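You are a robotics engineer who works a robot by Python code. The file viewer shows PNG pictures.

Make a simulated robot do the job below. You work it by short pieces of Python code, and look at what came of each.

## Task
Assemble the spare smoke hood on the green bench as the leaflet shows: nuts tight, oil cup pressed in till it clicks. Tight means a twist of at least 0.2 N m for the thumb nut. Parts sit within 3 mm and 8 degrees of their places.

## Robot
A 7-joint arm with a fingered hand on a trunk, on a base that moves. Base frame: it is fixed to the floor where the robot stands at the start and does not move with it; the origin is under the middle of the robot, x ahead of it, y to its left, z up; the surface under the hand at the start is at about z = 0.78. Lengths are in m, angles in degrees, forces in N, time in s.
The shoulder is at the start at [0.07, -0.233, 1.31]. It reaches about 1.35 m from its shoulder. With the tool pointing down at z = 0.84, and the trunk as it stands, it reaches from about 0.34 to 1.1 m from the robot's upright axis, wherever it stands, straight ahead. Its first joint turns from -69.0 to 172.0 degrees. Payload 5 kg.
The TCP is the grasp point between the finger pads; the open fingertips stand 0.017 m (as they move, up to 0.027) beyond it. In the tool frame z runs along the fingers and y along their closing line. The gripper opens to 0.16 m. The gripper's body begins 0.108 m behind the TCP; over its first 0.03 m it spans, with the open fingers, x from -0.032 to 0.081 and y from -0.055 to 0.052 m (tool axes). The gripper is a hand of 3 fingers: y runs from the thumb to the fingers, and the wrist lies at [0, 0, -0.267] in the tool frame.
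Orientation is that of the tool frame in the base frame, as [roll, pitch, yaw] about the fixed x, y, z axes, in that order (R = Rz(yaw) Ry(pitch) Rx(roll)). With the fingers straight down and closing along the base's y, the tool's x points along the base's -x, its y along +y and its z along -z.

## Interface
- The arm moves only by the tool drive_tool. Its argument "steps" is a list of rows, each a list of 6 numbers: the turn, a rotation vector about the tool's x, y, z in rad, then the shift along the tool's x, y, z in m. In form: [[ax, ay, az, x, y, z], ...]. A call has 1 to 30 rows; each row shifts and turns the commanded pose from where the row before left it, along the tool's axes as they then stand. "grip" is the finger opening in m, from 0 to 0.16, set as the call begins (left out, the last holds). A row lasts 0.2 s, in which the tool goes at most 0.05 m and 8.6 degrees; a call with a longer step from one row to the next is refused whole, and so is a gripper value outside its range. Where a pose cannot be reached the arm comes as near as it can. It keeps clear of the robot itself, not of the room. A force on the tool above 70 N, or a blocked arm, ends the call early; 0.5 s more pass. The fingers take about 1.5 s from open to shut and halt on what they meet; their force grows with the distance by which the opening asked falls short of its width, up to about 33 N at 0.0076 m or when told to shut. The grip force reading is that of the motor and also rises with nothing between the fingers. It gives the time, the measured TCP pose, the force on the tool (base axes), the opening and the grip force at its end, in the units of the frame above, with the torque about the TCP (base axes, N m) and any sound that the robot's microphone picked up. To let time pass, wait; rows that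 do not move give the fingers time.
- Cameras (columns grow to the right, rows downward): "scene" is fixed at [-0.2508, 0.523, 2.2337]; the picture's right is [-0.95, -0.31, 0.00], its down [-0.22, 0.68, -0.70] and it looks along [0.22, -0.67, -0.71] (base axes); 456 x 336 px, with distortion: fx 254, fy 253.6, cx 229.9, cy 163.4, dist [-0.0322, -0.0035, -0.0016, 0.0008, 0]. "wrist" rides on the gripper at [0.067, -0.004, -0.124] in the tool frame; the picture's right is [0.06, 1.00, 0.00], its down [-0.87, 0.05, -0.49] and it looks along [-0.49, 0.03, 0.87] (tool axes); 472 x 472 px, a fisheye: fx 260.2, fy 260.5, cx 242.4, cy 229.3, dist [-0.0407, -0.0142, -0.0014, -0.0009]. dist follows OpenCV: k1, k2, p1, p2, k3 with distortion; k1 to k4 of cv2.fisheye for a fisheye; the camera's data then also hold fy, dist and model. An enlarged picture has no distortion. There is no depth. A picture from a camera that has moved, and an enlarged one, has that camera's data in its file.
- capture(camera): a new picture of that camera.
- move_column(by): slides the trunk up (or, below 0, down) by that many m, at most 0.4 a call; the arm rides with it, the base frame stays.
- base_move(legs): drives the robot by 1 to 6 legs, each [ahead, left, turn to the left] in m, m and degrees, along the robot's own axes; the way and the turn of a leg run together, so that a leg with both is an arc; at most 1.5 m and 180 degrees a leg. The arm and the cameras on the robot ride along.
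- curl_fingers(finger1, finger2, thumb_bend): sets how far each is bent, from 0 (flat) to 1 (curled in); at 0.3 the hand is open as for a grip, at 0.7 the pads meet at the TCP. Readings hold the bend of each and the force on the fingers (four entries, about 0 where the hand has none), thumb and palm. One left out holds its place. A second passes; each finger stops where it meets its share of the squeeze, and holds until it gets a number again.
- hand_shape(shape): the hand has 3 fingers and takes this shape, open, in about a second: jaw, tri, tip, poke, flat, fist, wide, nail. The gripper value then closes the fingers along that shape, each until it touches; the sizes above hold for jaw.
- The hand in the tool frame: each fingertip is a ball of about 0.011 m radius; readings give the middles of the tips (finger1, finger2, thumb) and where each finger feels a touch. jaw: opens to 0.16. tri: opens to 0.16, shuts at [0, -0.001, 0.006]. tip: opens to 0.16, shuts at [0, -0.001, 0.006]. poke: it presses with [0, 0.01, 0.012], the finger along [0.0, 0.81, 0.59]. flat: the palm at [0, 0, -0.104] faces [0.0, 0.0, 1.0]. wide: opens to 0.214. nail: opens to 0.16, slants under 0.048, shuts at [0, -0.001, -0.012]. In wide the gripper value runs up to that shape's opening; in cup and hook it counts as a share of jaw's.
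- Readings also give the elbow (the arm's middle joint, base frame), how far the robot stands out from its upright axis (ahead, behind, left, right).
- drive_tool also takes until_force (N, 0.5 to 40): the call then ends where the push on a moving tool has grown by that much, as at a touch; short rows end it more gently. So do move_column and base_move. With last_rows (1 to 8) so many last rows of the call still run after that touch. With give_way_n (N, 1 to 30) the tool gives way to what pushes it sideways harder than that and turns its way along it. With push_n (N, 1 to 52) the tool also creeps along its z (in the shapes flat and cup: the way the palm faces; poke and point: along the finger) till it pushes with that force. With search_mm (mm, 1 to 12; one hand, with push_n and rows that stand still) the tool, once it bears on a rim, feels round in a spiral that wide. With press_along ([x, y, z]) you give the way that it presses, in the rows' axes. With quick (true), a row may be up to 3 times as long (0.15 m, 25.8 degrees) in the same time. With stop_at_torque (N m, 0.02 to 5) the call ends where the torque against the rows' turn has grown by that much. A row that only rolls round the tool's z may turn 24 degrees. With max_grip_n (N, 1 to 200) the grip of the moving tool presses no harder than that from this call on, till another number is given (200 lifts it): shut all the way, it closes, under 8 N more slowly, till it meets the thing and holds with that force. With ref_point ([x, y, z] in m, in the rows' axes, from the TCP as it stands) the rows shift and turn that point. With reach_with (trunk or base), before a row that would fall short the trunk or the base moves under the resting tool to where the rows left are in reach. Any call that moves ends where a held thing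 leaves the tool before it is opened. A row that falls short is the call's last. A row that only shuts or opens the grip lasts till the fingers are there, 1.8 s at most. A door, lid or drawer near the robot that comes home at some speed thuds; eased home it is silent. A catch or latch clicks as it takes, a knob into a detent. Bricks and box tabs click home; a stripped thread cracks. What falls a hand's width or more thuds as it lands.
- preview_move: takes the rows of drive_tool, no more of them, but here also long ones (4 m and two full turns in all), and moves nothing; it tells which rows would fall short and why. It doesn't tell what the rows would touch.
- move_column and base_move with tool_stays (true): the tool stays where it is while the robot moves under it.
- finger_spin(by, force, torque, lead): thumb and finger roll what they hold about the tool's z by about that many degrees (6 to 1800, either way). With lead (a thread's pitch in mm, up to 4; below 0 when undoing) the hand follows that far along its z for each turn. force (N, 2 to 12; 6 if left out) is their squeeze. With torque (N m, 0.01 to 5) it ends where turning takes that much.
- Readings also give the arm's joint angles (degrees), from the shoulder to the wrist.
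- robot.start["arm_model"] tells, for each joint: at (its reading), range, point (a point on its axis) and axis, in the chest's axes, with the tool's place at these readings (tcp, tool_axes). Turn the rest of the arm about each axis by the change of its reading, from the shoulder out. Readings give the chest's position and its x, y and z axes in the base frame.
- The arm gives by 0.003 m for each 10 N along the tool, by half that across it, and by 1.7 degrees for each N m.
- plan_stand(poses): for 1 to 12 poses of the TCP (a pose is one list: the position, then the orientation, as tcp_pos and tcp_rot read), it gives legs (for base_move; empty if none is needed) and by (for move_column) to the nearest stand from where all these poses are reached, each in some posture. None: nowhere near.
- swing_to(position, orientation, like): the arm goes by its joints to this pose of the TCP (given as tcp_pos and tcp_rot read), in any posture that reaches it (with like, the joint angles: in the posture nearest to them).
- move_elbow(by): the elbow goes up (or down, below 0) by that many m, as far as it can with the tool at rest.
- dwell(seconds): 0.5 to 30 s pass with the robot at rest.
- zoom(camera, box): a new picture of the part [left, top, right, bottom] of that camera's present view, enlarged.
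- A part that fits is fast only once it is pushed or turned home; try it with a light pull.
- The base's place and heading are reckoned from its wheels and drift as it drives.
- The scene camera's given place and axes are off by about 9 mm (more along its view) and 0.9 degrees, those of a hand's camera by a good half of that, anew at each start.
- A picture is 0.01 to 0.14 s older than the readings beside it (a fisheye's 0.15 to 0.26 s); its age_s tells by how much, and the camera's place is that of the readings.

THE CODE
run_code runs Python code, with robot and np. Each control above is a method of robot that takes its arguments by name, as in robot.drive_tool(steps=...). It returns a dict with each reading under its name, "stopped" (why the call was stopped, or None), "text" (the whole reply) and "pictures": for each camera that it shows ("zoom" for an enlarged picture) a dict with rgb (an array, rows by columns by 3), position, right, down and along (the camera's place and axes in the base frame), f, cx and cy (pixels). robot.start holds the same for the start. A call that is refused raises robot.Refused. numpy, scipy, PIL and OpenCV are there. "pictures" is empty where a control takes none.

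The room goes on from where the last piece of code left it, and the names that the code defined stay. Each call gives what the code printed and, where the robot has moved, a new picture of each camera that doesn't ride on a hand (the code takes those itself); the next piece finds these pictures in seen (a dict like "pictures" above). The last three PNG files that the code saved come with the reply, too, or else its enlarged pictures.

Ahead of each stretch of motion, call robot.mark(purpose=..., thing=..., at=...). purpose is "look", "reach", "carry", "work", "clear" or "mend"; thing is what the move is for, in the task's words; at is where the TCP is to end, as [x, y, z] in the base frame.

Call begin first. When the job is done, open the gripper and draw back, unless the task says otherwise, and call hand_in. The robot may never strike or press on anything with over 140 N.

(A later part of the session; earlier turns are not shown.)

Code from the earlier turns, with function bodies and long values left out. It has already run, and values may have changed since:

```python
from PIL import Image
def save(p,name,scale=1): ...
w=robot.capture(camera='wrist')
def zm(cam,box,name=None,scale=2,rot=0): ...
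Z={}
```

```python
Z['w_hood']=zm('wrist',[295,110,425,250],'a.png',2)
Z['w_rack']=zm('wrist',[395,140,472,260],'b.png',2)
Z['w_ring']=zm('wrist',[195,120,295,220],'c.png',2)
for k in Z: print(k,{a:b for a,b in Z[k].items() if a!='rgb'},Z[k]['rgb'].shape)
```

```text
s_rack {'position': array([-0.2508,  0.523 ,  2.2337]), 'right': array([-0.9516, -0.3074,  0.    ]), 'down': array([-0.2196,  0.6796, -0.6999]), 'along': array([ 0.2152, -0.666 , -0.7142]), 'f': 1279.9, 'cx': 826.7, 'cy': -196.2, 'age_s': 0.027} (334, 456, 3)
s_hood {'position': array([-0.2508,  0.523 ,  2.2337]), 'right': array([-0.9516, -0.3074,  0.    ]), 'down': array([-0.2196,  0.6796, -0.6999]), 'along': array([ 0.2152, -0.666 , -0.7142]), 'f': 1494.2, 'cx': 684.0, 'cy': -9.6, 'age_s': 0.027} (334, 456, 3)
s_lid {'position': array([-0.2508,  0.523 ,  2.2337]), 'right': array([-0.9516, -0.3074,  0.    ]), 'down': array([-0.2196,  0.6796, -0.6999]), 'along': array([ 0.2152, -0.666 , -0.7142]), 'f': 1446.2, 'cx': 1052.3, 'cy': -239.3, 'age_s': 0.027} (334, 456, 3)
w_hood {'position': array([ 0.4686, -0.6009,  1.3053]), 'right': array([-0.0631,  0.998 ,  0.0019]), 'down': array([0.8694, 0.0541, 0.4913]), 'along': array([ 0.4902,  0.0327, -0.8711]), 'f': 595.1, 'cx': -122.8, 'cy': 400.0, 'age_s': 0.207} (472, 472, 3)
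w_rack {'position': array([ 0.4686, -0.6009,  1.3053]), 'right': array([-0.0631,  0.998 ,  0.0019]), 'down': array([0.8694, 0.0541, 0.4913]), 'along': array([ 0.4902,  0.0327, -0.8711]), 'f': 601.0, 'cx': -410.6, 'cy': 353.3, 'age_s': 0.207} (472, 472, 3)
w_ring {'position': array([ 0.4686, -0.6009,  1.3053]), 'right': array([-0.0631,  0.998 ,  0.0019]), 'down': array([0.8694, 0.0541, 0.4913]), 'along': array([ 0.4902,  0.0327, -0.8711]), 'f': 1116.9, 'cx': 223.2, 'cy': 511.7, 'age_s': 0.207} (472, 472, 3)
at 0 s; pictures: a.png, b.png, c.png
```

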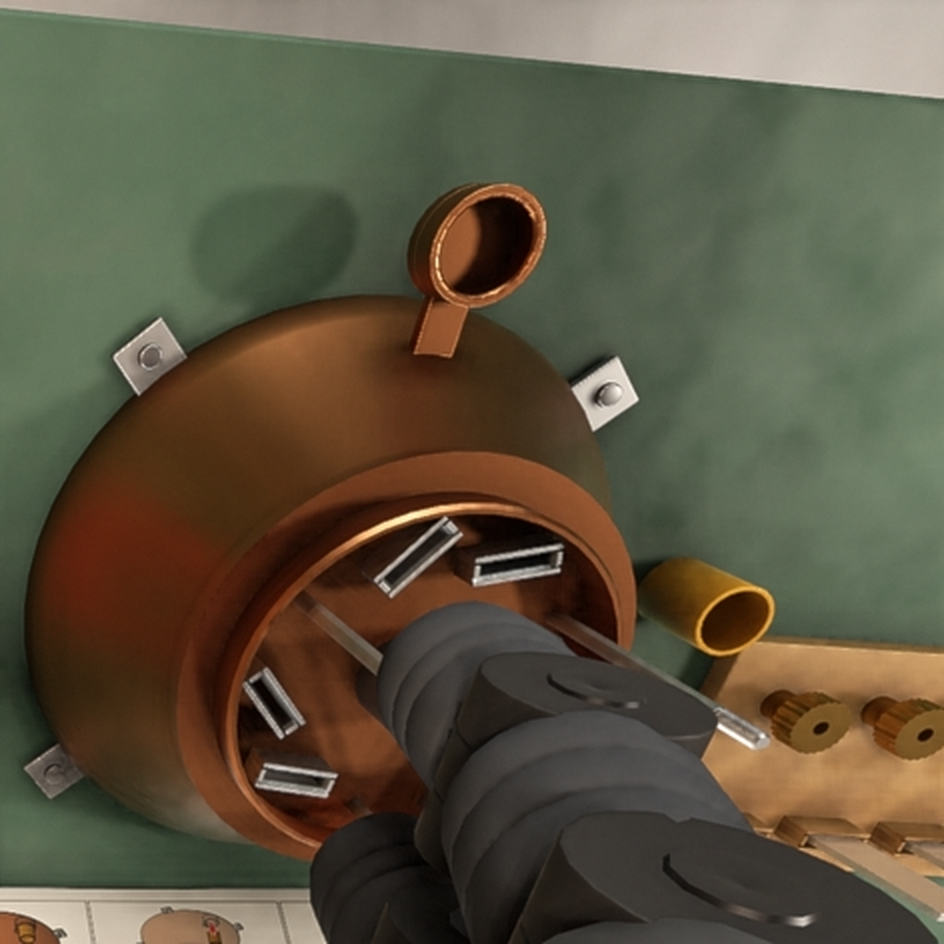

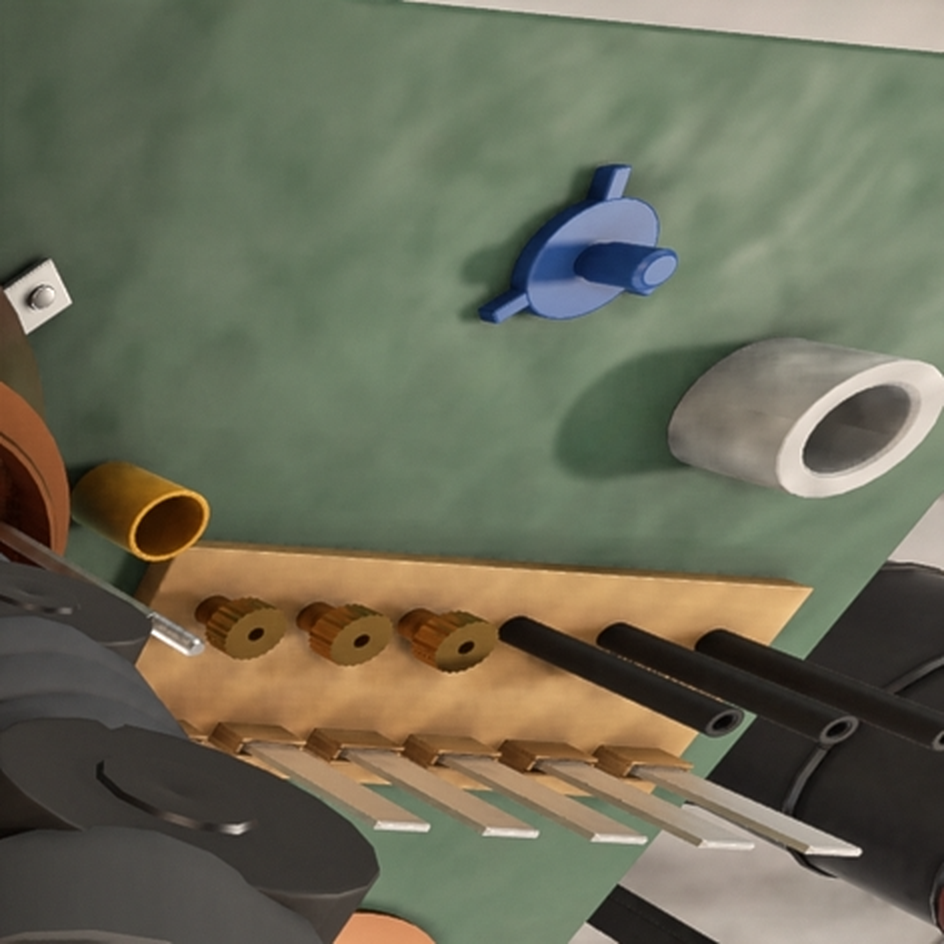

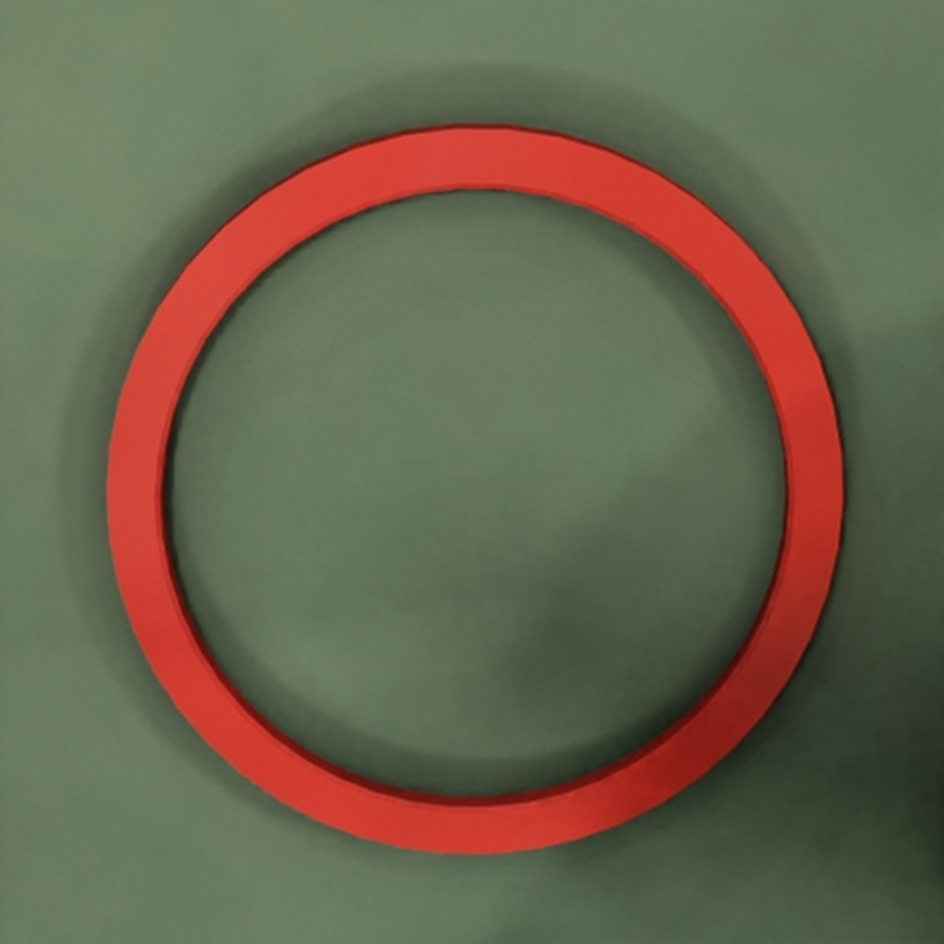

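```python
from scipy.spatial.transform import Rotation as Rot
from scipy.optimize import least_squares
import cv2, pickle
np.set_printoptions(precision=4,suppress=True,linewidth=150)
def ray(p,u,v,s=1):
    u=(u+0.5)/s-0.5; v=(v+0.5)/s-0.5
    d=p['right']*(u-p['cx'])/p['f']+p['down']*(v-p['cy'])/p.get('fy',p['f'])+p['along']
    return np.array(p['position']),d/np.linalg.norm(d)
def tri(rs):
    A=np.zeros((3,3));b=np.zeros(3)
    for o,d in rs:
        M=np.eye(3)-np.outer(d,d);A+=M;b+=M@o
    x=np.linalg.solve(A,b)
    return x,[round(float(np.linalg.norm(np.cross(x-o,d))),4) for o,d in rs]
def onz(r,z):
    o,d=r; return o+d*(z-o[2])/d[2]
pairs={'boltA':(('s_hood',818,370),('w_hood',151,355)),
'boltB':(('s_hood',602,689),('w_hood',610,395)),
'rodtip':(('s_hood',422,296),('w_hood',762,742)),
'holder':(('s_hood',796,498),('w_hood',490,245)),
'cuptop':(('s_hood',337,715),('w_hood',735,619)),
'slot1':(('s_hood',600,329),('w_hood',418,557)),
'slot2':(('s_hood',556,392),('w_hood',517,565)),
'nut1':(('s_rack',735,228),('w_rack',256,634)),
'nut2':(('s_rack',674,311),('w_rack',361,641)),
'nut3':(('s_rack',610,397),('w_rack',466,648)),
'tube1':(('s_rack',496,421),('w_rack',724,720)),
'tube2':(('s_rack',424,516),('w_rack',839,729)),
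'captop':(('s_rack',921,474),('w_rack',659,268)),
'greytop':(('s_rack',670,651),('w_rack',860,429)),
'vane6':(('s_rack',240,576),('w_rack',833,852)),
'vane5':(('s_rack',316,479),('w_rack',727,845)),
'vane4':(('s_rack',392,386),('w_rack',619,839)),
'vane3':(('s_rack',463,297),('w_rack',510,833)),
'vane2':(('s_rack',530,211),('w_rack',402,827)),
'rackcorner':(('s_rack',441,783),('w_rack',811,589)),
}
for k,(a,b) in pairs.items():
    print(k,*tri([ray(Z[a[0]],a[1],a[2],2.5),ray(Z[b[0]],b[1],b[2],2)]))
for uv in [(107,490),(843,490),(476,126),(476,854),(160,490),(787,490)]:
    print(uv,onz(ray(Z['w_ring'],*uv,2),0.788))
```

```text
boltA [ 0.5311 -0.4343  0.7831] [0.0093, 0.0093]
boltB [ 0.5364 -0.2374  0.7843] [0.0073, 0.0073]
rodtip [ 0.6043 -0.2892  0.983 ] [0.006, 0.006]
holder [ 0.4808 -0.334   0.8278] [0.0083, 0.0083]
cuptop [ 0.6196 -0.1706  0.8216] [0.0054, 0.0054]
slot1 [ 0.5801 -0.3568  0.8894] [0.0073, 0.0073]
slot2 [ 0.5814 -0.3191  0.8879] [0.0071, 0.0071]
nut1 [ 0.6692 -0.104   0.818 ] [0.0054, 0.0054]
nut2 [ 0.6703 -0.054   0.8173] [0.005, 0.005]
nut3 [ 0.6714 -0.004   0.8171] [0.0045, 0.0045]
tube1 [0.672  0.0458 0.8793] [0.0028, 0.0028]
tube2 [0.6731 0.0958 0.8794] [0.0028, 0.0028]
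captop [ 0.509  -0.0171  0.8095] [0.0049, 0.0049]
greytop [0.5647 0.0981 0.8183] [0.0036, 0.0036]
vane6 [0.7346 0.1444 0.8766] [0.0027, 0.0027]
vane5 [0.7337 0.0948 0.8768] [0.0028, 0.0028]
vane4 [0.7324 0.0445 0.8769] [0.0036, 0.0036]
vane3 [ 0.7316 -0.0055  0.877 ] [0.0042, 0.0042]
vane2 [ 0.7306 -0.0554  0.8778] [0.0045, 0.0045]
rackcorner [0.6443 0.1745 0.7886] [0.0041, 0.0041]
(107, 490) [ 0.6214 -0.67    0.788 ]
(843, 490) [ 0.6106 -0.4979  0.788 ]
(476, 126) [ 0.5363 -0.5893  0.788 ]
(476, 854) [ 0.7096 -0.5772  0.788 ]
(160, 490) [ 0.6206 -0.6576  0.788 ]
(787, 490) [ 0.6114 -0.511   0.788 ]
at 0 s; pictures: none, as the robot has not moved
```

```python
def proj(p,X,s=1):
    X=np.atleast_2d(X)-p['position']
    z=X@p['along']
    u=(X@p['right'])/z*p['f']+p['cx']; v=(X@p['down'])/z*p.get('fy',p['f'])+p['cy']
    return np.c_[(u+0.5)*s-0.5,(v+0.5)*s-0.5]
W=Z['w_hood'];S=Z['s_hood']
for nm,p,s,pts in (('w',W,2,[(151,355),(610,395),(56,773)]),('s',S,2.5,[(818,370),(602,689),(238,570)])):
    print(nm,[onz(ray(p,*q,s),0.786) for q in pts])
cw=(onz(ray(W,610,395,2),0.786)+onz(ray(W,56,773,2),0.786))/2
cs=(onz(ray(S,818,370,2.5),0.786)+onz(ray(S,238,570,2.5),0.786))/2
print(cw,cs)
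def fitcirc(p,s,pts,c,z0=0.88):
    def f(x): return [np.linalg.norm(onz(ray(p,*q,s),x[0])[:2]-c[:2])-x[1] for q in pts]
    r=least_squares(f,[z0,0.07]); return r.x,np.round(r.fun*1000,1)
print('ledge w',fitcirc(W,2,[(470,452),(636,600),(178,690),(300,500),(560,478),(240,830)],cw))
print('neck w',fitcirc(W,2,[(470,508),(228,720),(330,557),(600,580),(270,830)],cw))
print('ledge s',fitcirc(S,2.5,[(295,400),(440,503),(683,305),(600,435),(340,470),(660,250)],cs))
print('neck s',fitcirc(S,2.5,[(322,360),(430,455),(648,295),(530,208),(580,408),(360,428)],cs))
print('tube s',fitcirc(S,2.5,[(404,238),(481,222),(450,200),(437,263)],cs,0.95))
def onr(r,c,R):
    zs=np.linspace(0.85,1.02,171); d=[abs(np.linalg.norm(onz(r,z)[:2]-c[:2])-R) for z in zs]; return zs[np.argmin(d)]
tips=[(321,163),(549,131),(422,294)]; feet=[(382,320),(600,289),(479,445)]
for z in (0.96,0.97,0.98,0.99): print(z,np.mean([onz(ray(S,*q,2.5),z) for q in tips],0)-cs,[onz(ray(S,*q,2.5),z)[:2]-cs[:2] for q in tips])
for z in (0.86,0.87,0.88): print(z,[onz(ray(S,*q,2.5),z)[:2]-cs[:2] for q in feet])
z=zm('scene',[140,80,200,150],'a.png',2.5)
```

```text
w [array([ 0.5394, -0.4312,  0.786 ]), array([ 0.543 , -0.2347,  0.786 ]), array([ 0.736 , -0.4337,  0.786 ])]
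s [array([ 0.52  , -0.4343,  0.786 ]), array([ 0.5276, -0.2373,  0.786 ]), array([ 0.7236, -0.2433,  0.786 ])]
[ 0.6395 -0.3342  0.786 ] [ 0.6218 -0.3388  0.786 ]
ledge w (array([0.8719, 0.0869]), array([-0.5,  0.9, -0.4,  1.3, -1.1, -0.3]))
neck w (array([0.8896, 0.072 ]), array([-0.9,  0.6, -0.5, -3. ,  3.8]))
ledge s (array([0.8827, 0.0881]), array([-1. ,  4.2,  0.7, -4.6,  0.8, -0. ]))
neck s (array([0.8926, 0.0727]), array([-1.1,  0.7,  2.1,  0.1, -0.7, -1.2]))
tube s (array([0.961 , 0.0177]), array([ 0.9, -2.7,  0.6,  1.2]))
0.96 [ 0.0187 -0.0171  0.174 ] [array([ 0.0767, -0.0185]), array([-0.012 , -0.0678]), array([-0.0085,  0.0349])]
0.97 [ 0.0117 -0.0102  0.184 ] [array([ 0.0692, -0.0116]), array([-0.0188, -0.0605]), array([-0.0153,  0.0414])]
0.98 [ 0.0047 -0.0033  0.194 ] [array([ 0.0618, -0.0047]), array([-0.0255, -0.0532]), array([-0.0221,  0.0479])]
0.99 [-0.0023  0.0036  0.204 ] [array([0.0543, 0.0022]), array([-0.0323, -0.0459]), array([-0.0288,  0.0544])]
0.86 [array([ 0.0688, -0.0102]), array([-0.0196, -0.0587]), array([-0.0136,  0.0405])]
0.87 [array([ 0.0619, -0.0039]), array([-0.0258, -0.052 ]), array([-0.0199,  0.0465])]
0.88 [array([0.0551, 0.0025]), array([-0.032 , -0.0453]), array([-0.0261,  0.0525])]
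at 0 s; pictures: a.png
```

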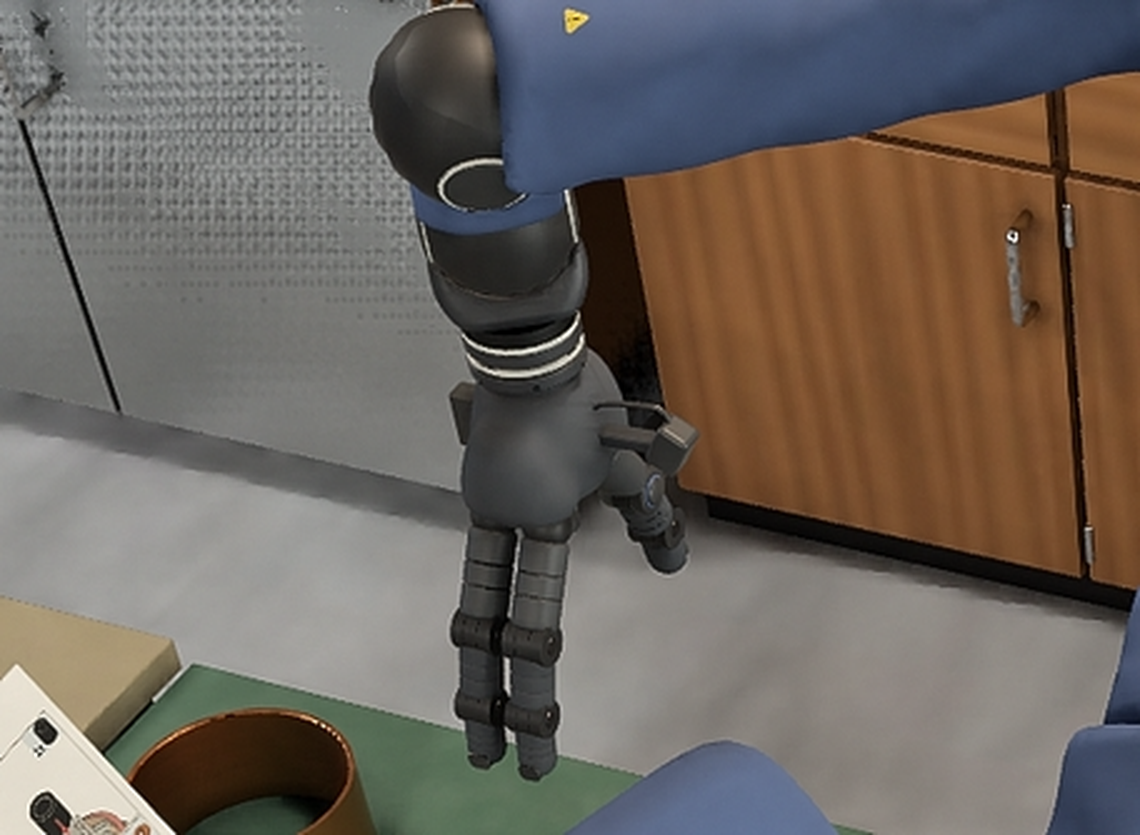

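```python
def Rm(rpy): return Rot.from_euler('xyz',rpy,degrees=True).as_matrix()
def fray(p,u,v,s=1):
    u=(u+0.5)/s-0.5; v=(v+0.5)/s-0.5
    K=np.array([[p['f'],0,p['cx']],[0,p['fy'],p['cy']],[0,0,1]])
    x,y=cv2.fisheye.undistortPoints(np.array([[[u,v]]],float),K,np.array(p['dist'],float))[0,0]
    d=p['right']*x+p['down']*y+p['along']
    return np.array(p['position']),d/np.linalg.norm(d)
w0=w['pictures']['wrist']
P0=np.array(robot.start['tcp_pos']);R0=Rm(robot.start['tcp_rot'])
print({k:v for k,v in w.items() if k not in('pictures',)})
print('cam in tool',R0.T@(w0['position']-P0),R0.T@w0['right'],R0.T@w0['down'],R0.T@w0['along'])
def tool_on_x(p,u,v,s,x,P=P0,R=R0):
    o,d=fray(p,u,v,s);o=R.T@(o-P);d=R.T@d
    return o+d*(x-o[0])/d[0]
for nm,q,x in [('th tip',(203,418),0.0),('th dist',(172,437),0.014),('th mid',(148,508),0.015),('th base',(190,750),0.016),('th inner',(268,700),0.0),('th inner2',(235,610),0.0),('f tip',(765,408),0.015),('f dist',(795,418),0.029),('f mid',(825,490),0.03),('f base',(780,740),0.031),('f inner',(690,730),0.015),('f inner2',(735,600),0.015)]:
    print(nm,tool_on_x(w0,*q,2,x))
zm('wrist',[20,170,200,420],'a.png',2);zm('wrist',[300,170,460,420],'b.png',2);
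```

```text
{'stopped': None, 'text': 'taken', 'taken': ''}
cam in tool [ 0.0676 -0.0055 -0.1265] [ 0.0631  0.998  -0.0018] [-0.8685  0.0541 -0.4928] [-0.4917  0.0327  0.8702]
th tip [ 0.     -0.093   0.0102]
th dist [ 0.014  -0.0786 -0.029 ]
th mid [ 0.015  -0.0666 -0.0594]
th base [ 0.016  -0.0355 -0.1051]
th inner [ 0.     -0.0347 -0.0857]
th inner2 [ 0.     -0.0468 -0.0676]
f tip [0.015  0.088  0.0098]
f dist [ 0.029   0.0701 -0.0305]
f mid [ 0.03    0.0559 -0.0643]
f base [ 0.031   0.0228 -0.109 ]
f inner [ 0.015   0.0227 -0.0972]
f inner2 [ 0.015   0.0376 -0.0743]
at 0 s; pictures: a.png, b.png
```

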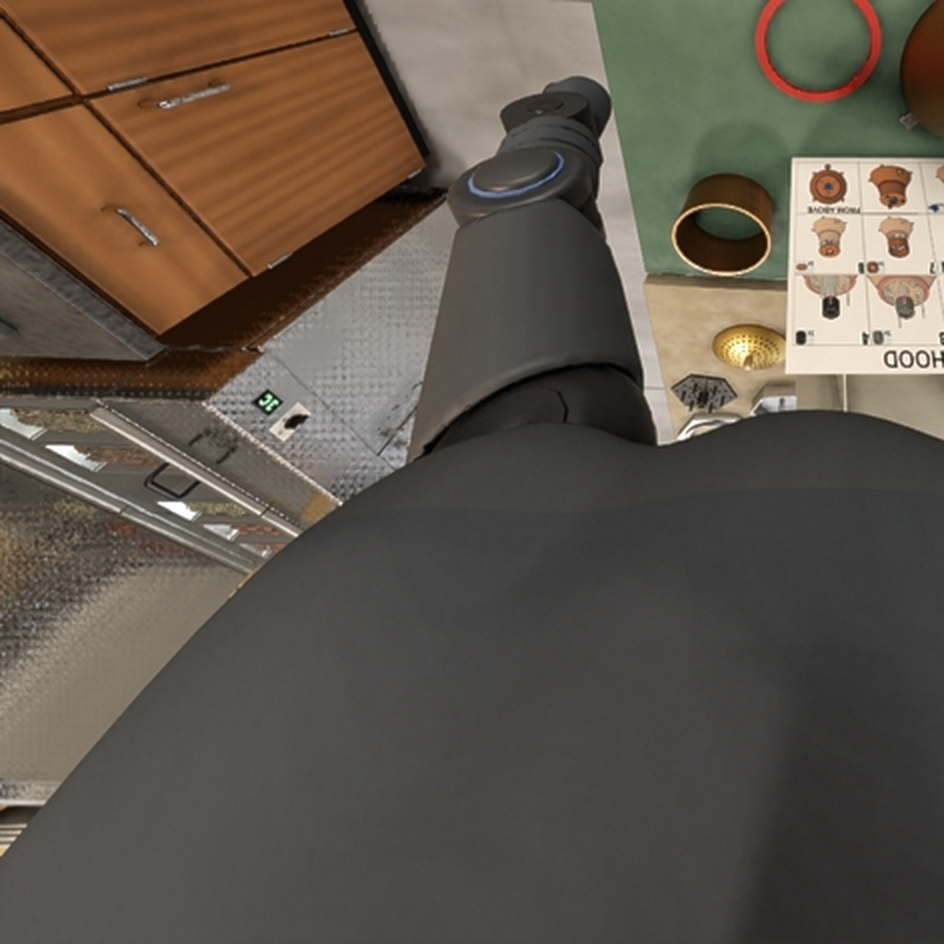

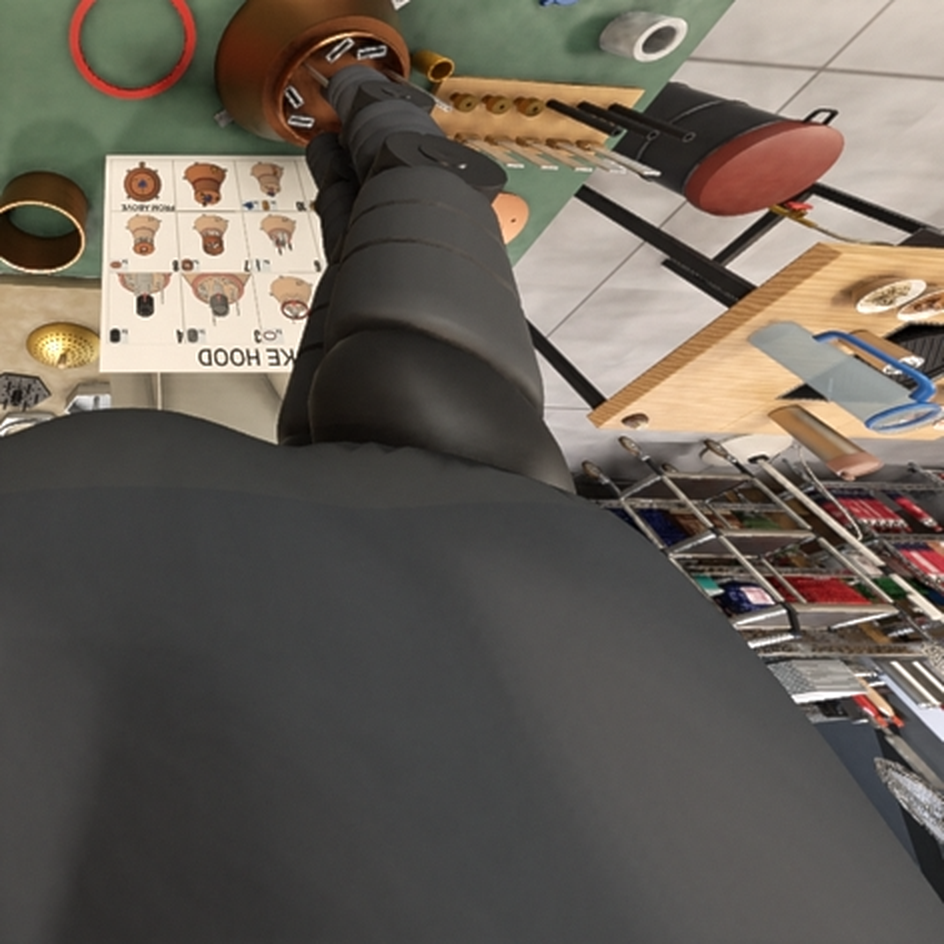

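```python
from scipy.spatial.transform import Slerp
class St: pass
st=St(); st.r=robot.start; st.P=P0.copy(); st.R=R0.copy(); st.cP=P0.copy(); st.cR=R0.copy()
LOG=[]
def upd(r,show=True):
    st.r=r; st.P=np.array(r['tcp_pos']); st.R=Rm(r['tcp_rot']); LOG.append({k:v for k,v in r.items() if k!='pictures'})
    if show:
        base=['time_s','tcp_pos','tcp_rot','wrist_force','wrist_torque','grip_width','finger_force','stopped']
        print(' | '.join(f"{k}={r.get(k)}" for k in base),'th=%.1f'%theta(st.R),'j',r.get('joint angles'))
        known=('time_s','tcp_pos','tcp_rot','wrist_force','wrist_torque','grip_width','finger_force','shape','bend','finger forces','fingertips','joint angles','elbow','trunk travel','robot x','stands out','chest ')
        for l in r['text'].split('\n'):
            if not l.startswith(known): print('   >',l)
    return r
def theta(R): return np.degrees(np.arctan2(R[1,1],R[0,1]))
def Rth(th):
    t=np.radians(th); y=np.array([np.cos(t),np.sin(t),0]); z=np.array([0,0,-1.]); return np.c_[np.cross(y,z),y,z]
def rows_from(poses,P,R):
    rows=[]
    for p,r in poses:
        rows.append([float(v) for v in np.r_[Rot.from_matrix(R.T@r).as_rotvec(),R.T@(p-P)]]); P,R=p,r
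    return rows
def path(pts,R1,P,R,vmax=0.045,blend=0.04,rot_span=(0,1),acc=0.016,wmax=8.2):
    pts=[np.array(P,float)]+[np.array(p,float) for p in pts]
    dense=[pts[0]]
    for i in range(1,len(pts)-1):
        a,b,c=pts[i-1],pts[i],pts[i+1]
        l1,l2=np.linalg.norm(b-a),np.linalg.norm(c-b)
        if l1<1e-6 or l2<1e-6: continue
        bl=blend[i-1] if np.iterable(blend) else blend
        d1=min(bl,l1*(0.95 if i==1 else 0.5)); d2=min(bl,l2*(0.95 if i==len(pts)-2 else 0.5))
        s=b-(b-a)/l1*d1; e=b+(c-b)/l2*d2
        for t in np.linspace(0,1,15): dense.append((1-t)**2*s+2*t*(1-t)*b+t*t*e)
    dense.append(pts[-1]); dense=np.array(dense)
    L=np.r_[0,np.cumsum(np.linalg.norm(np.diff(dense,axis=0),axis=1))]+np.arange(len(dense))*1e-12
    rv=Rot.from_matrix(R.T@R1).as_rotvec() if not isinstance(R1,tuple) else R1[0]
    for n in range(1,200):
        k=np.arange(n)+0.5; ramp=max(1,min(n/2,vmax/acc))
        v=np.minimum(1,np.minimum(k,n-k)/ramp); s=np.cumsum(v)/v.sum()
        f=np.clip((s-rot_span[0])/(rot_span[1]-rot_span[0]),0,1)
        ds=np.diff(np.r_[0,s])*L[-1]; dw=np.diff(np.r_[0,f])*np.degrees(np.linalg.norm(rv))
        if ds.max()<=vmax and dw.max()<=wmax and ds[0]<=acc*0.8: break
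    return [(np.array([np.interp(si*L[-1],L,dense[:,j]) for j in range(3)]),R@Rot.from_rotvec(rv*fi).as_matrix()) for si,fi in zip(s,f)]
def go(pts,R1=None,vmax=0.045,blend=0.04,rot_span=(0,1),acc=0.016,frm='cmd',preview=False,show=True,extra=0,**kw):
    P,R=(st.cP,st.cR) if frm=='cmd' else (st.P,st.R)
    if R1 is None: R1=R
    if np.isscalar(R1): R1=Rth(R1)
    pts=np.atleast_2d(pts)
    poses=path(pts,R1,P,R,vmax,blend,rot_span,acc)
    rows=rows_from(poses,P,R)+[[0]*6]*extra
    if preview:
        print(len(rows),robot.preview_move(steps=rows[:30])['text']); return
    for i in range(0,len(rows),30):
        r=robot.drive_tool(steps=rows[i:i+30],**kw); upd(r,show)
        if r['stopped']: st.cP,st.cR=st.P.copy(),st.R.copy(); return r
    st.cP,st.cR=poses[-1]
    if show: print('   err mm',np.round((st.P-st.cP)*1000,2),'deg',np.round(np.degrees(Rot.from_matrix(st.R@st.cR.T).as_rotvec()),2))
    return r
def wz(box,key=None,name=None,scale=2):
    p=zm('wrist',[int(round(b)) for b in box],name,scale); p['P']=st.P.copy(); p['R']=st.R.copy()
    if key: Z[key]=p
    return p
def wcap(key=None,name=None,scale=2):
    p=robot.capture(camera='wrist')['pictures']['wrist']; p['P']=st.P.copy(); p['R']=st.R.copy()
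    if key: Z[key]=p
    if name: save(p,name,scale)
    return p
for k in ('w_hood','w_rack','w_ring'): Z[k]['P']=P0.copy(); Z[k]['R']=R0.copy()
w0['P']=P0.copy(); w0['R']=R0.copy(); Z['w0']=w0
# more still pictures from the start pose for later calibration
wz([300,110,380,190],'w0_a'); wz([345,110,425,190],'w0_b'); wz([295,175,375,255],'w0_c'); wz([345,160,425,240],'w0_d'); wz([145,250,225,330],'w0_shell')
go([[0.622,-0.583,0.88]],36.5,preview=True)
robot.mark(purpose='reach',thing='red ring',at=[0.622,-0.583,0.88])
upd(robot.hand_shape(shape='wide'))
go([[0.622,-0.583,0.88]],36.5,grip=0.196)
print(st.r['fingertips'])
p=wcap('w1','a.png'); print('cam in tool',st.R.T@(p['position']-st.P),st.R.T@p['right'],st.R.T@p['along'])
```

```text
10 every row is in reach
fingertips at the last pose, as now bent (base frame): [[0.684, -0.517, 0.875], [0.702, -0.541, 0.875], [0.547, -0.638, 0.877]]
time_s=0.9 | tcp_pos=[0.5356, -0.5951, 1.1791] | tcp_rot=[179.9, -0.1, 180.0] | wrist_force=[0.3, -0.8, 0.3] | wrist_torque=[-0.02, -0.01, -0.02] | grip_width=0.2122 | finger_force=0.0 | stopped=None th=90.0 j [-2.0, 122.6, 4.0, 118.0, -74.7, 29.0, 33.7]
time_s=4.1 | tcp_pos=[0.6213, -0.5845, 0.8815] | tcp_rot=[179.9, 0.0, 126.8] | wrist_force=[-0.4, 0.5, 0.0] | wrist_torque=[-0.03, 0.03, 0.04] | grip_width=0.1943 | finger_force=0.1 | stopped=None th=36.8 j [-43.3, 119.6, 15.0, 110.4, -53.0, 9.0, 91.8]
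   > joints allow a turn about the tool's z of: [80.0, -270.0]
   err mm [-0.7 -1.5  1.5] deg [ 0.06 -0.08  0.3 ]
[[0.015, 0.1083, -0.0052], [-0.0141, 0.1081, -0.0054], [-0.0004, -0.1098, -0.0068]]
cam in tool [ 0.0675 -0.0059 -0.1244] [0.0619 0.9982 0.0003] [-0.4906  0.0301  0.8709]
at 4 s; pictures: scene, a.png
```

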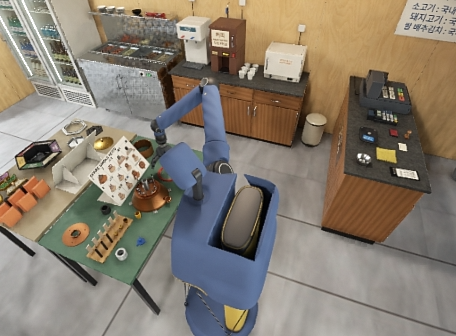

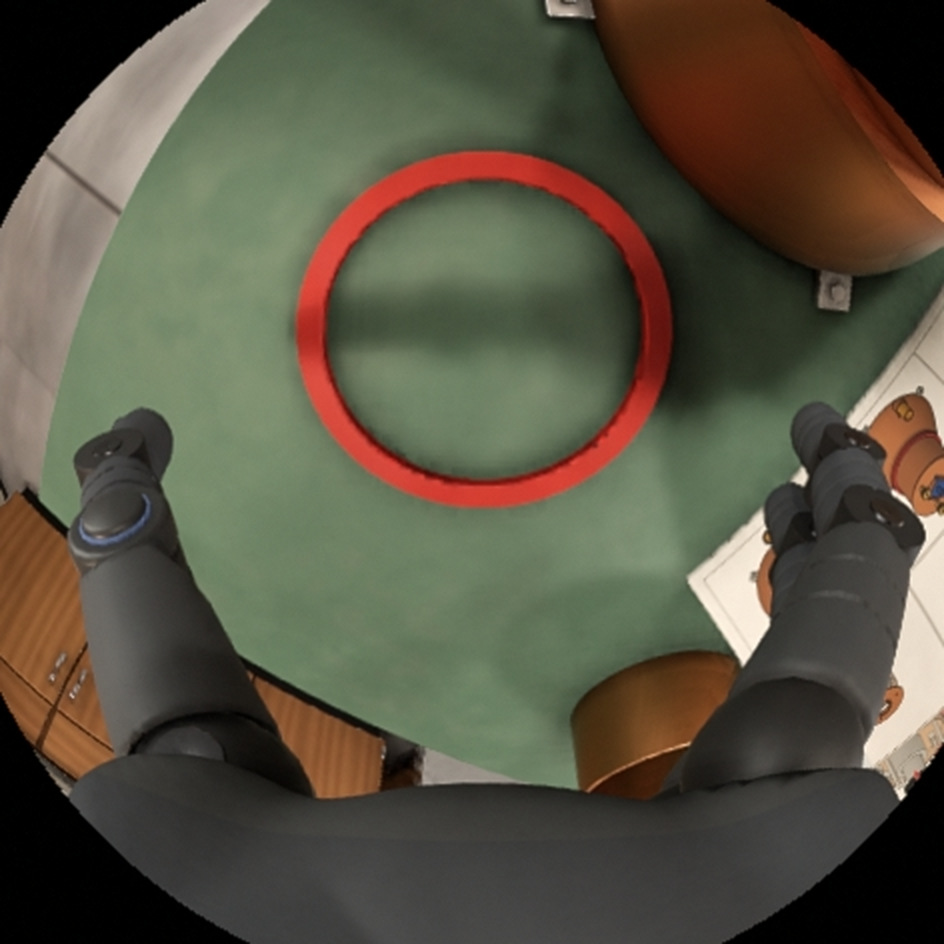

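```python
p=wz([140,65,345,270],'w1_ring','a.png'); print(p['position'],Z['w1']['position'],p['right'],Z['w1']['right'])
p=wz([380,105,460,185],'w1_D','b.png'); print(p['position'])
from scipy.ndimage import map_coordinates, gaussian_filter
def red_edges(p):
    im=p['rgb'].astype(float); m=(im[...,0]-im[...,1])/(im[...,0]+im[...,1]+10)
    cs,_=cv2.findContours((m>0.2).astype(np.uint8),cv2.RETR_LIST,cv2.CHAIN_APPROX_NONE)
    cs=sorted(cs,key=len,reverse=True)[:2]
    return [c[:,0,:].astype(float) for c in cs]
def circfit(xy):
    A=np.c_[2*xy,np.ones(len(xy))]; s=np.linalg.lstsq(A,(xy**2).sum(1),rcond=None)[0]
    r=np.sqrt(s[2]+s[0]**2+s[1]**2); return s[:2],r,np.std(np.linalg.norm(xy-s[:2],axis=1)-r)
for key in ('w_ring','w1_ring'):
    e=red_edges(Z[key])[0]
    for z in (0.78,0.785,0.79):
        print(key,z,circfit(np.array([onz(ray(Z[key],*q),z)[:2] for q in e])))
```

```text
[ 0.576  -0.5341  1.0059] [ 0.576  -0.5341  1.0059] [0.7622 0.6475 0.0014] [0.7622 0.6475 0.0014]
[ 0.576  -0.5341  1.0059]
w_ring 0.78 (array([ 0.6252, -0.5833]), np.float64(0.088182118657261), np.float64(0.00023359416085455166))
w_ring 0.785 (array([ 0.6237, -0.5835]), np.float64(0.08734276858437448), np.float64(0.00023137072509541863))
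w_ring 0.79 (array([ 0.6222, -0.5836]), np.float64(0.0865034185114855), np.float64(0.0002291472893362845))
w1_ring 0.78 (array([ 0.6206, -0.5864]), np.float64(0.08865884730696186), np.float64(0.00022920811901018095))
w1_ring 0.785 (array([ 0.6196, -0.5853]), np.float64(0.08669650008901288), np.float64(0.000224134898137889))
w1_ring 0.79 (array([ 0.6186, -0.5841]), np.float64(0.0847341528710687), np.float64(0.0002190616772655997))
at 4 s; pictures: a.png, b.png
```

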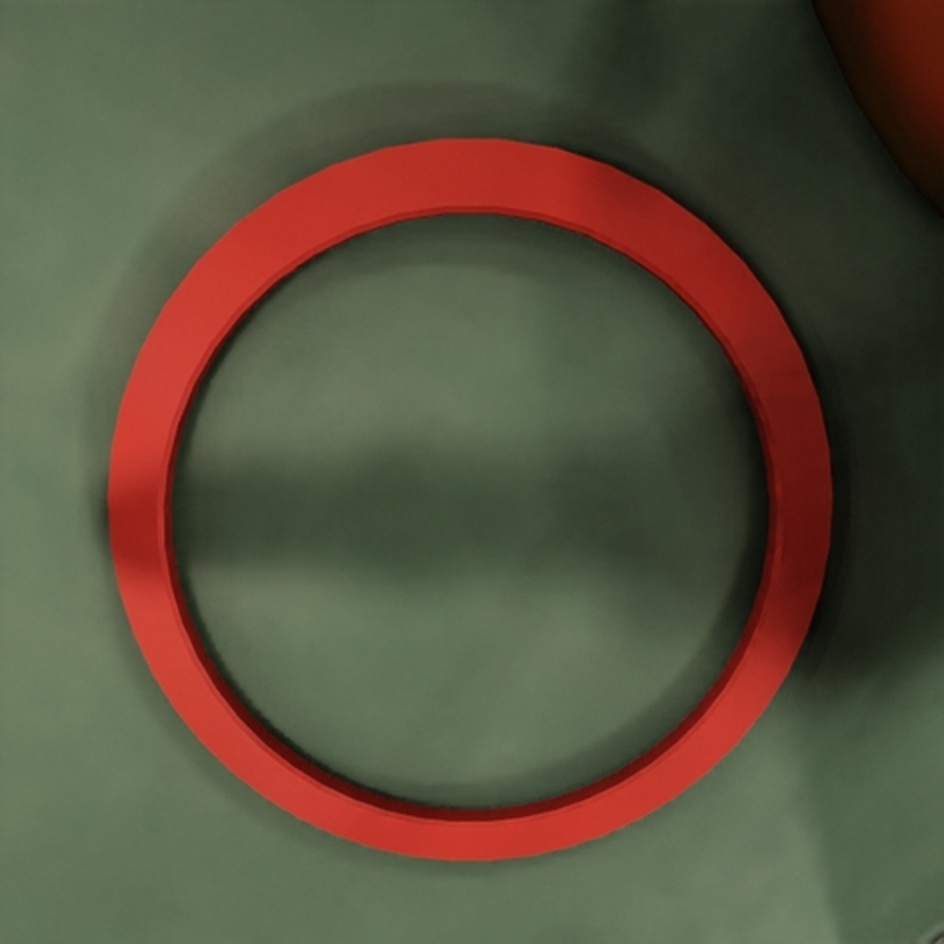

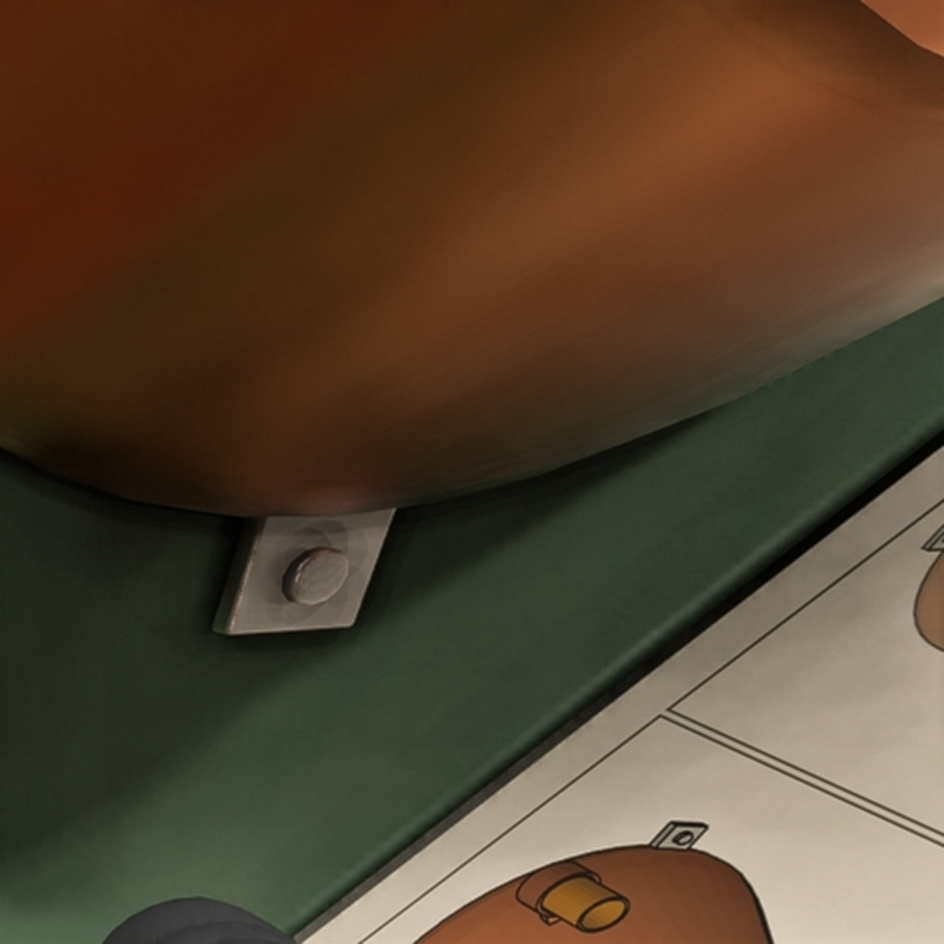

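```python
robot.mark(purpose='reach',thing='red ring',at=[0.620,-0.585,0.79])
go([[0.6205,-0.585,0.803]],36.5,grip=0.188)
print(st.r['fingertips'])
p=wcap('w2','a.png'); print('cam in tool',st.R.T@(p['position']-st.P),st.R.T@p['right'],st.R.T@p['along'])
p=wz([85,60,400,340],'w2_ring','b.png')
e=red_edges(p)[0]
for z in (0.775,0.78,0.785,0.79):
    print(z,circfit(np.array([onz(ray(p,*q),z)[:2] for q in e])))
```

```text
time_s=5.4 | tcp_pos=[0.6189, -0.5847, 0.8041] | tcp_rot=[180.0, 0.0, 126.8] | wrist_force=[-0.2, 0.4, 0.3] | wrist_torque=[0.02, 0.05, -0.01] | grip_width=0.1862 | finger_force=0.0 | stopped=None th=36.8 j [-53.2, 120.6, 16.5, 107.7, -46.5, 5.4, 91.9]
   > joints allow a turn about the tool's z of: [80.0, -280.0]
   err mm [-1.6  0.3  1.1] deg [ 0.  -0.   0.3]
[[0.0155, 0.1046, -0.0026], [-0.0155, 0.1049, -0.0025], [0.0001, -0.1062, -0.004]]
cam in tool [ 0.0679 -0.0043 -0.1252] [0.0624 0.998  0.0001] [-0.4894  0.0305  0.8715]
0.775 (array([ 0.6828, -0.5735]), np.float64(0.0851054601596054), np.float64(0.008612329221626946))
0.78 (array([ 0.6793, -0.5722]), np.float64(0.08234766819073133), np.float64(0.00833325180031694))
0.785 (array([ 0.6758, -0.5709]), np.float64(0.07958987622184523), np.float64(0.008054174379006924))
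0.79 (array([ 0.6723, -0.5696]), np.float64(0.07683208425296816), np.float64(0.007775096957696918))
at 5 s; pictures: scene, a.png, b.png
```

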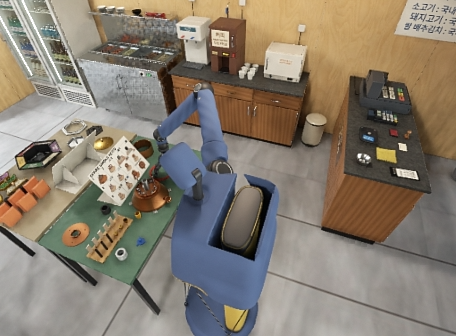

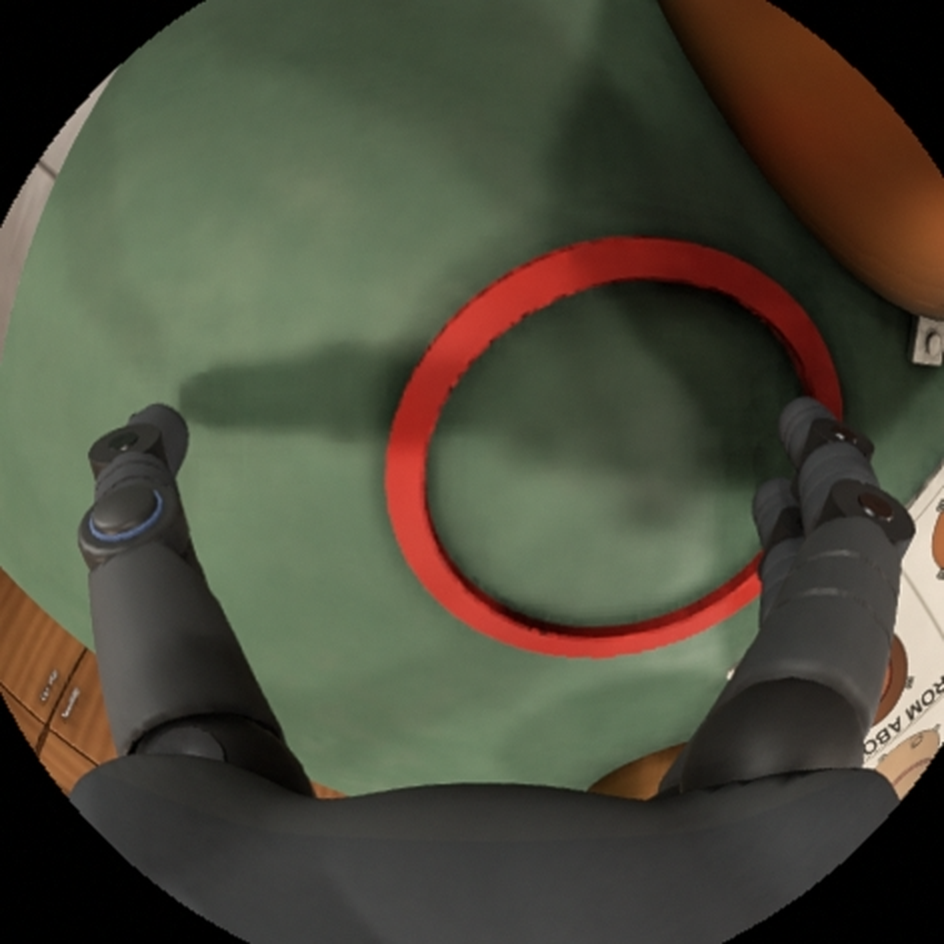

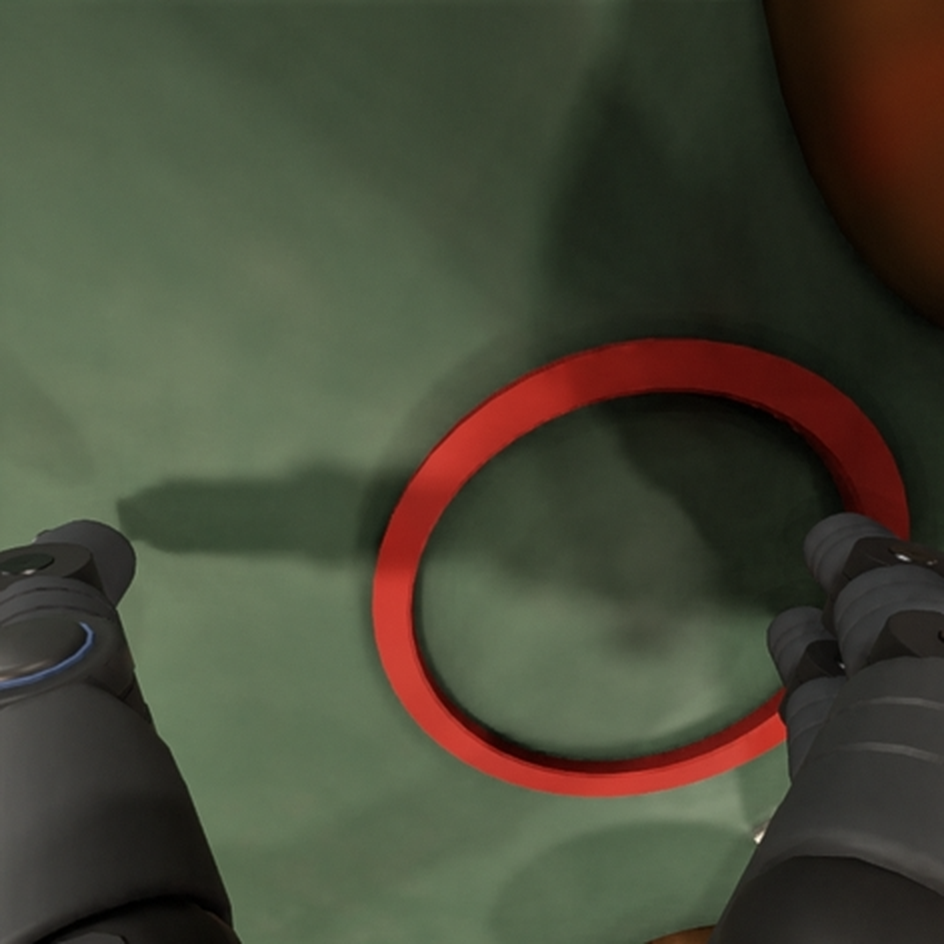

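```python
p2=wcap('w2b','a.png')
p=wz([185,100,440,345],'w2_ring','b.png')
e=red_edges(p)[0]
def robust_circle(xy,c0,r0,tol=0.002):
    c,r=np.array(c0),r0
    for t in (0.006,0.004,tol,tol/2):
        m=np.abs(np.linalg.norm(xy-c,axis=1)-r)<t
        c,r,s=circfit(xy[m])
    return c,r,s,m.sum()
for z in (0.78,0.785,0.79):
    xy=np.array([onz(ray(p,*q),z)[:2] for q in e])
    h=cv2.convexHull((xy*1000).astype(np.float32))[:,0,:]/1000
    c,r,s=circfit(h); print(z,robust_circle(xy,c,r))
print('leaflet corner',onz(fray(Z['w1'],687,576,2),0.778),onz(fray(w0,455,495,2),0.778),onz(fray(w0,712,494,2),0.778))
print('bolt D',onz(ray(Z['w1_D'],320,575,2),0.782),onz(fray(Z['w2'],934,342,2),0.782), tri([ray(Z['w1_D'],320,575,2),ray(Z['w_hood'],56,773,2)]))
print('hood foot',[onz(fray(Z['w2'],*q,2),0.778) for q in [(700,75),(790,212),(880,290)]])
zm('scene',[130,140,190,190],'c.png',2);
```

```text
0.78 (array([ 0.6811, -0.5728]), np.float64(0.08982069228501766), np.float64(0.0003356888755040988), np.int64(773))
0.785 (array([ 0.6775, -0.5714]), np.float64(0.08681263159228868), np.float64(0.0003244467832233161), np.int64(773))
0.79 (array([ 0.674 , -0.5701]), np.float64(0.08380457089955394), np.float64(0.0003132046909425363), np.int64(773))
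leaflet corner [ 0.8117 -0.6141  0.778 ] [ 0.8175 -0.6147  0.778 ] [ 0.7993 -0.2809  0.778 ]
bolt D [ 0.7343 -0.4353  0.782 ] [ 0.7342 -0.433   0.782 ] (array([ 0.7489, -0.4259,  0.7612]), [0.0002, 0.0002])
hood foot [array([ 0.5934, -0.4554,  0.778 ]), array([ 0.6456, -0.4644,  0.778 ]), array([ 0.6951, -0.4475,  0.778 ])]
at 5 s; pictures: a.png, b.png, c.png
```

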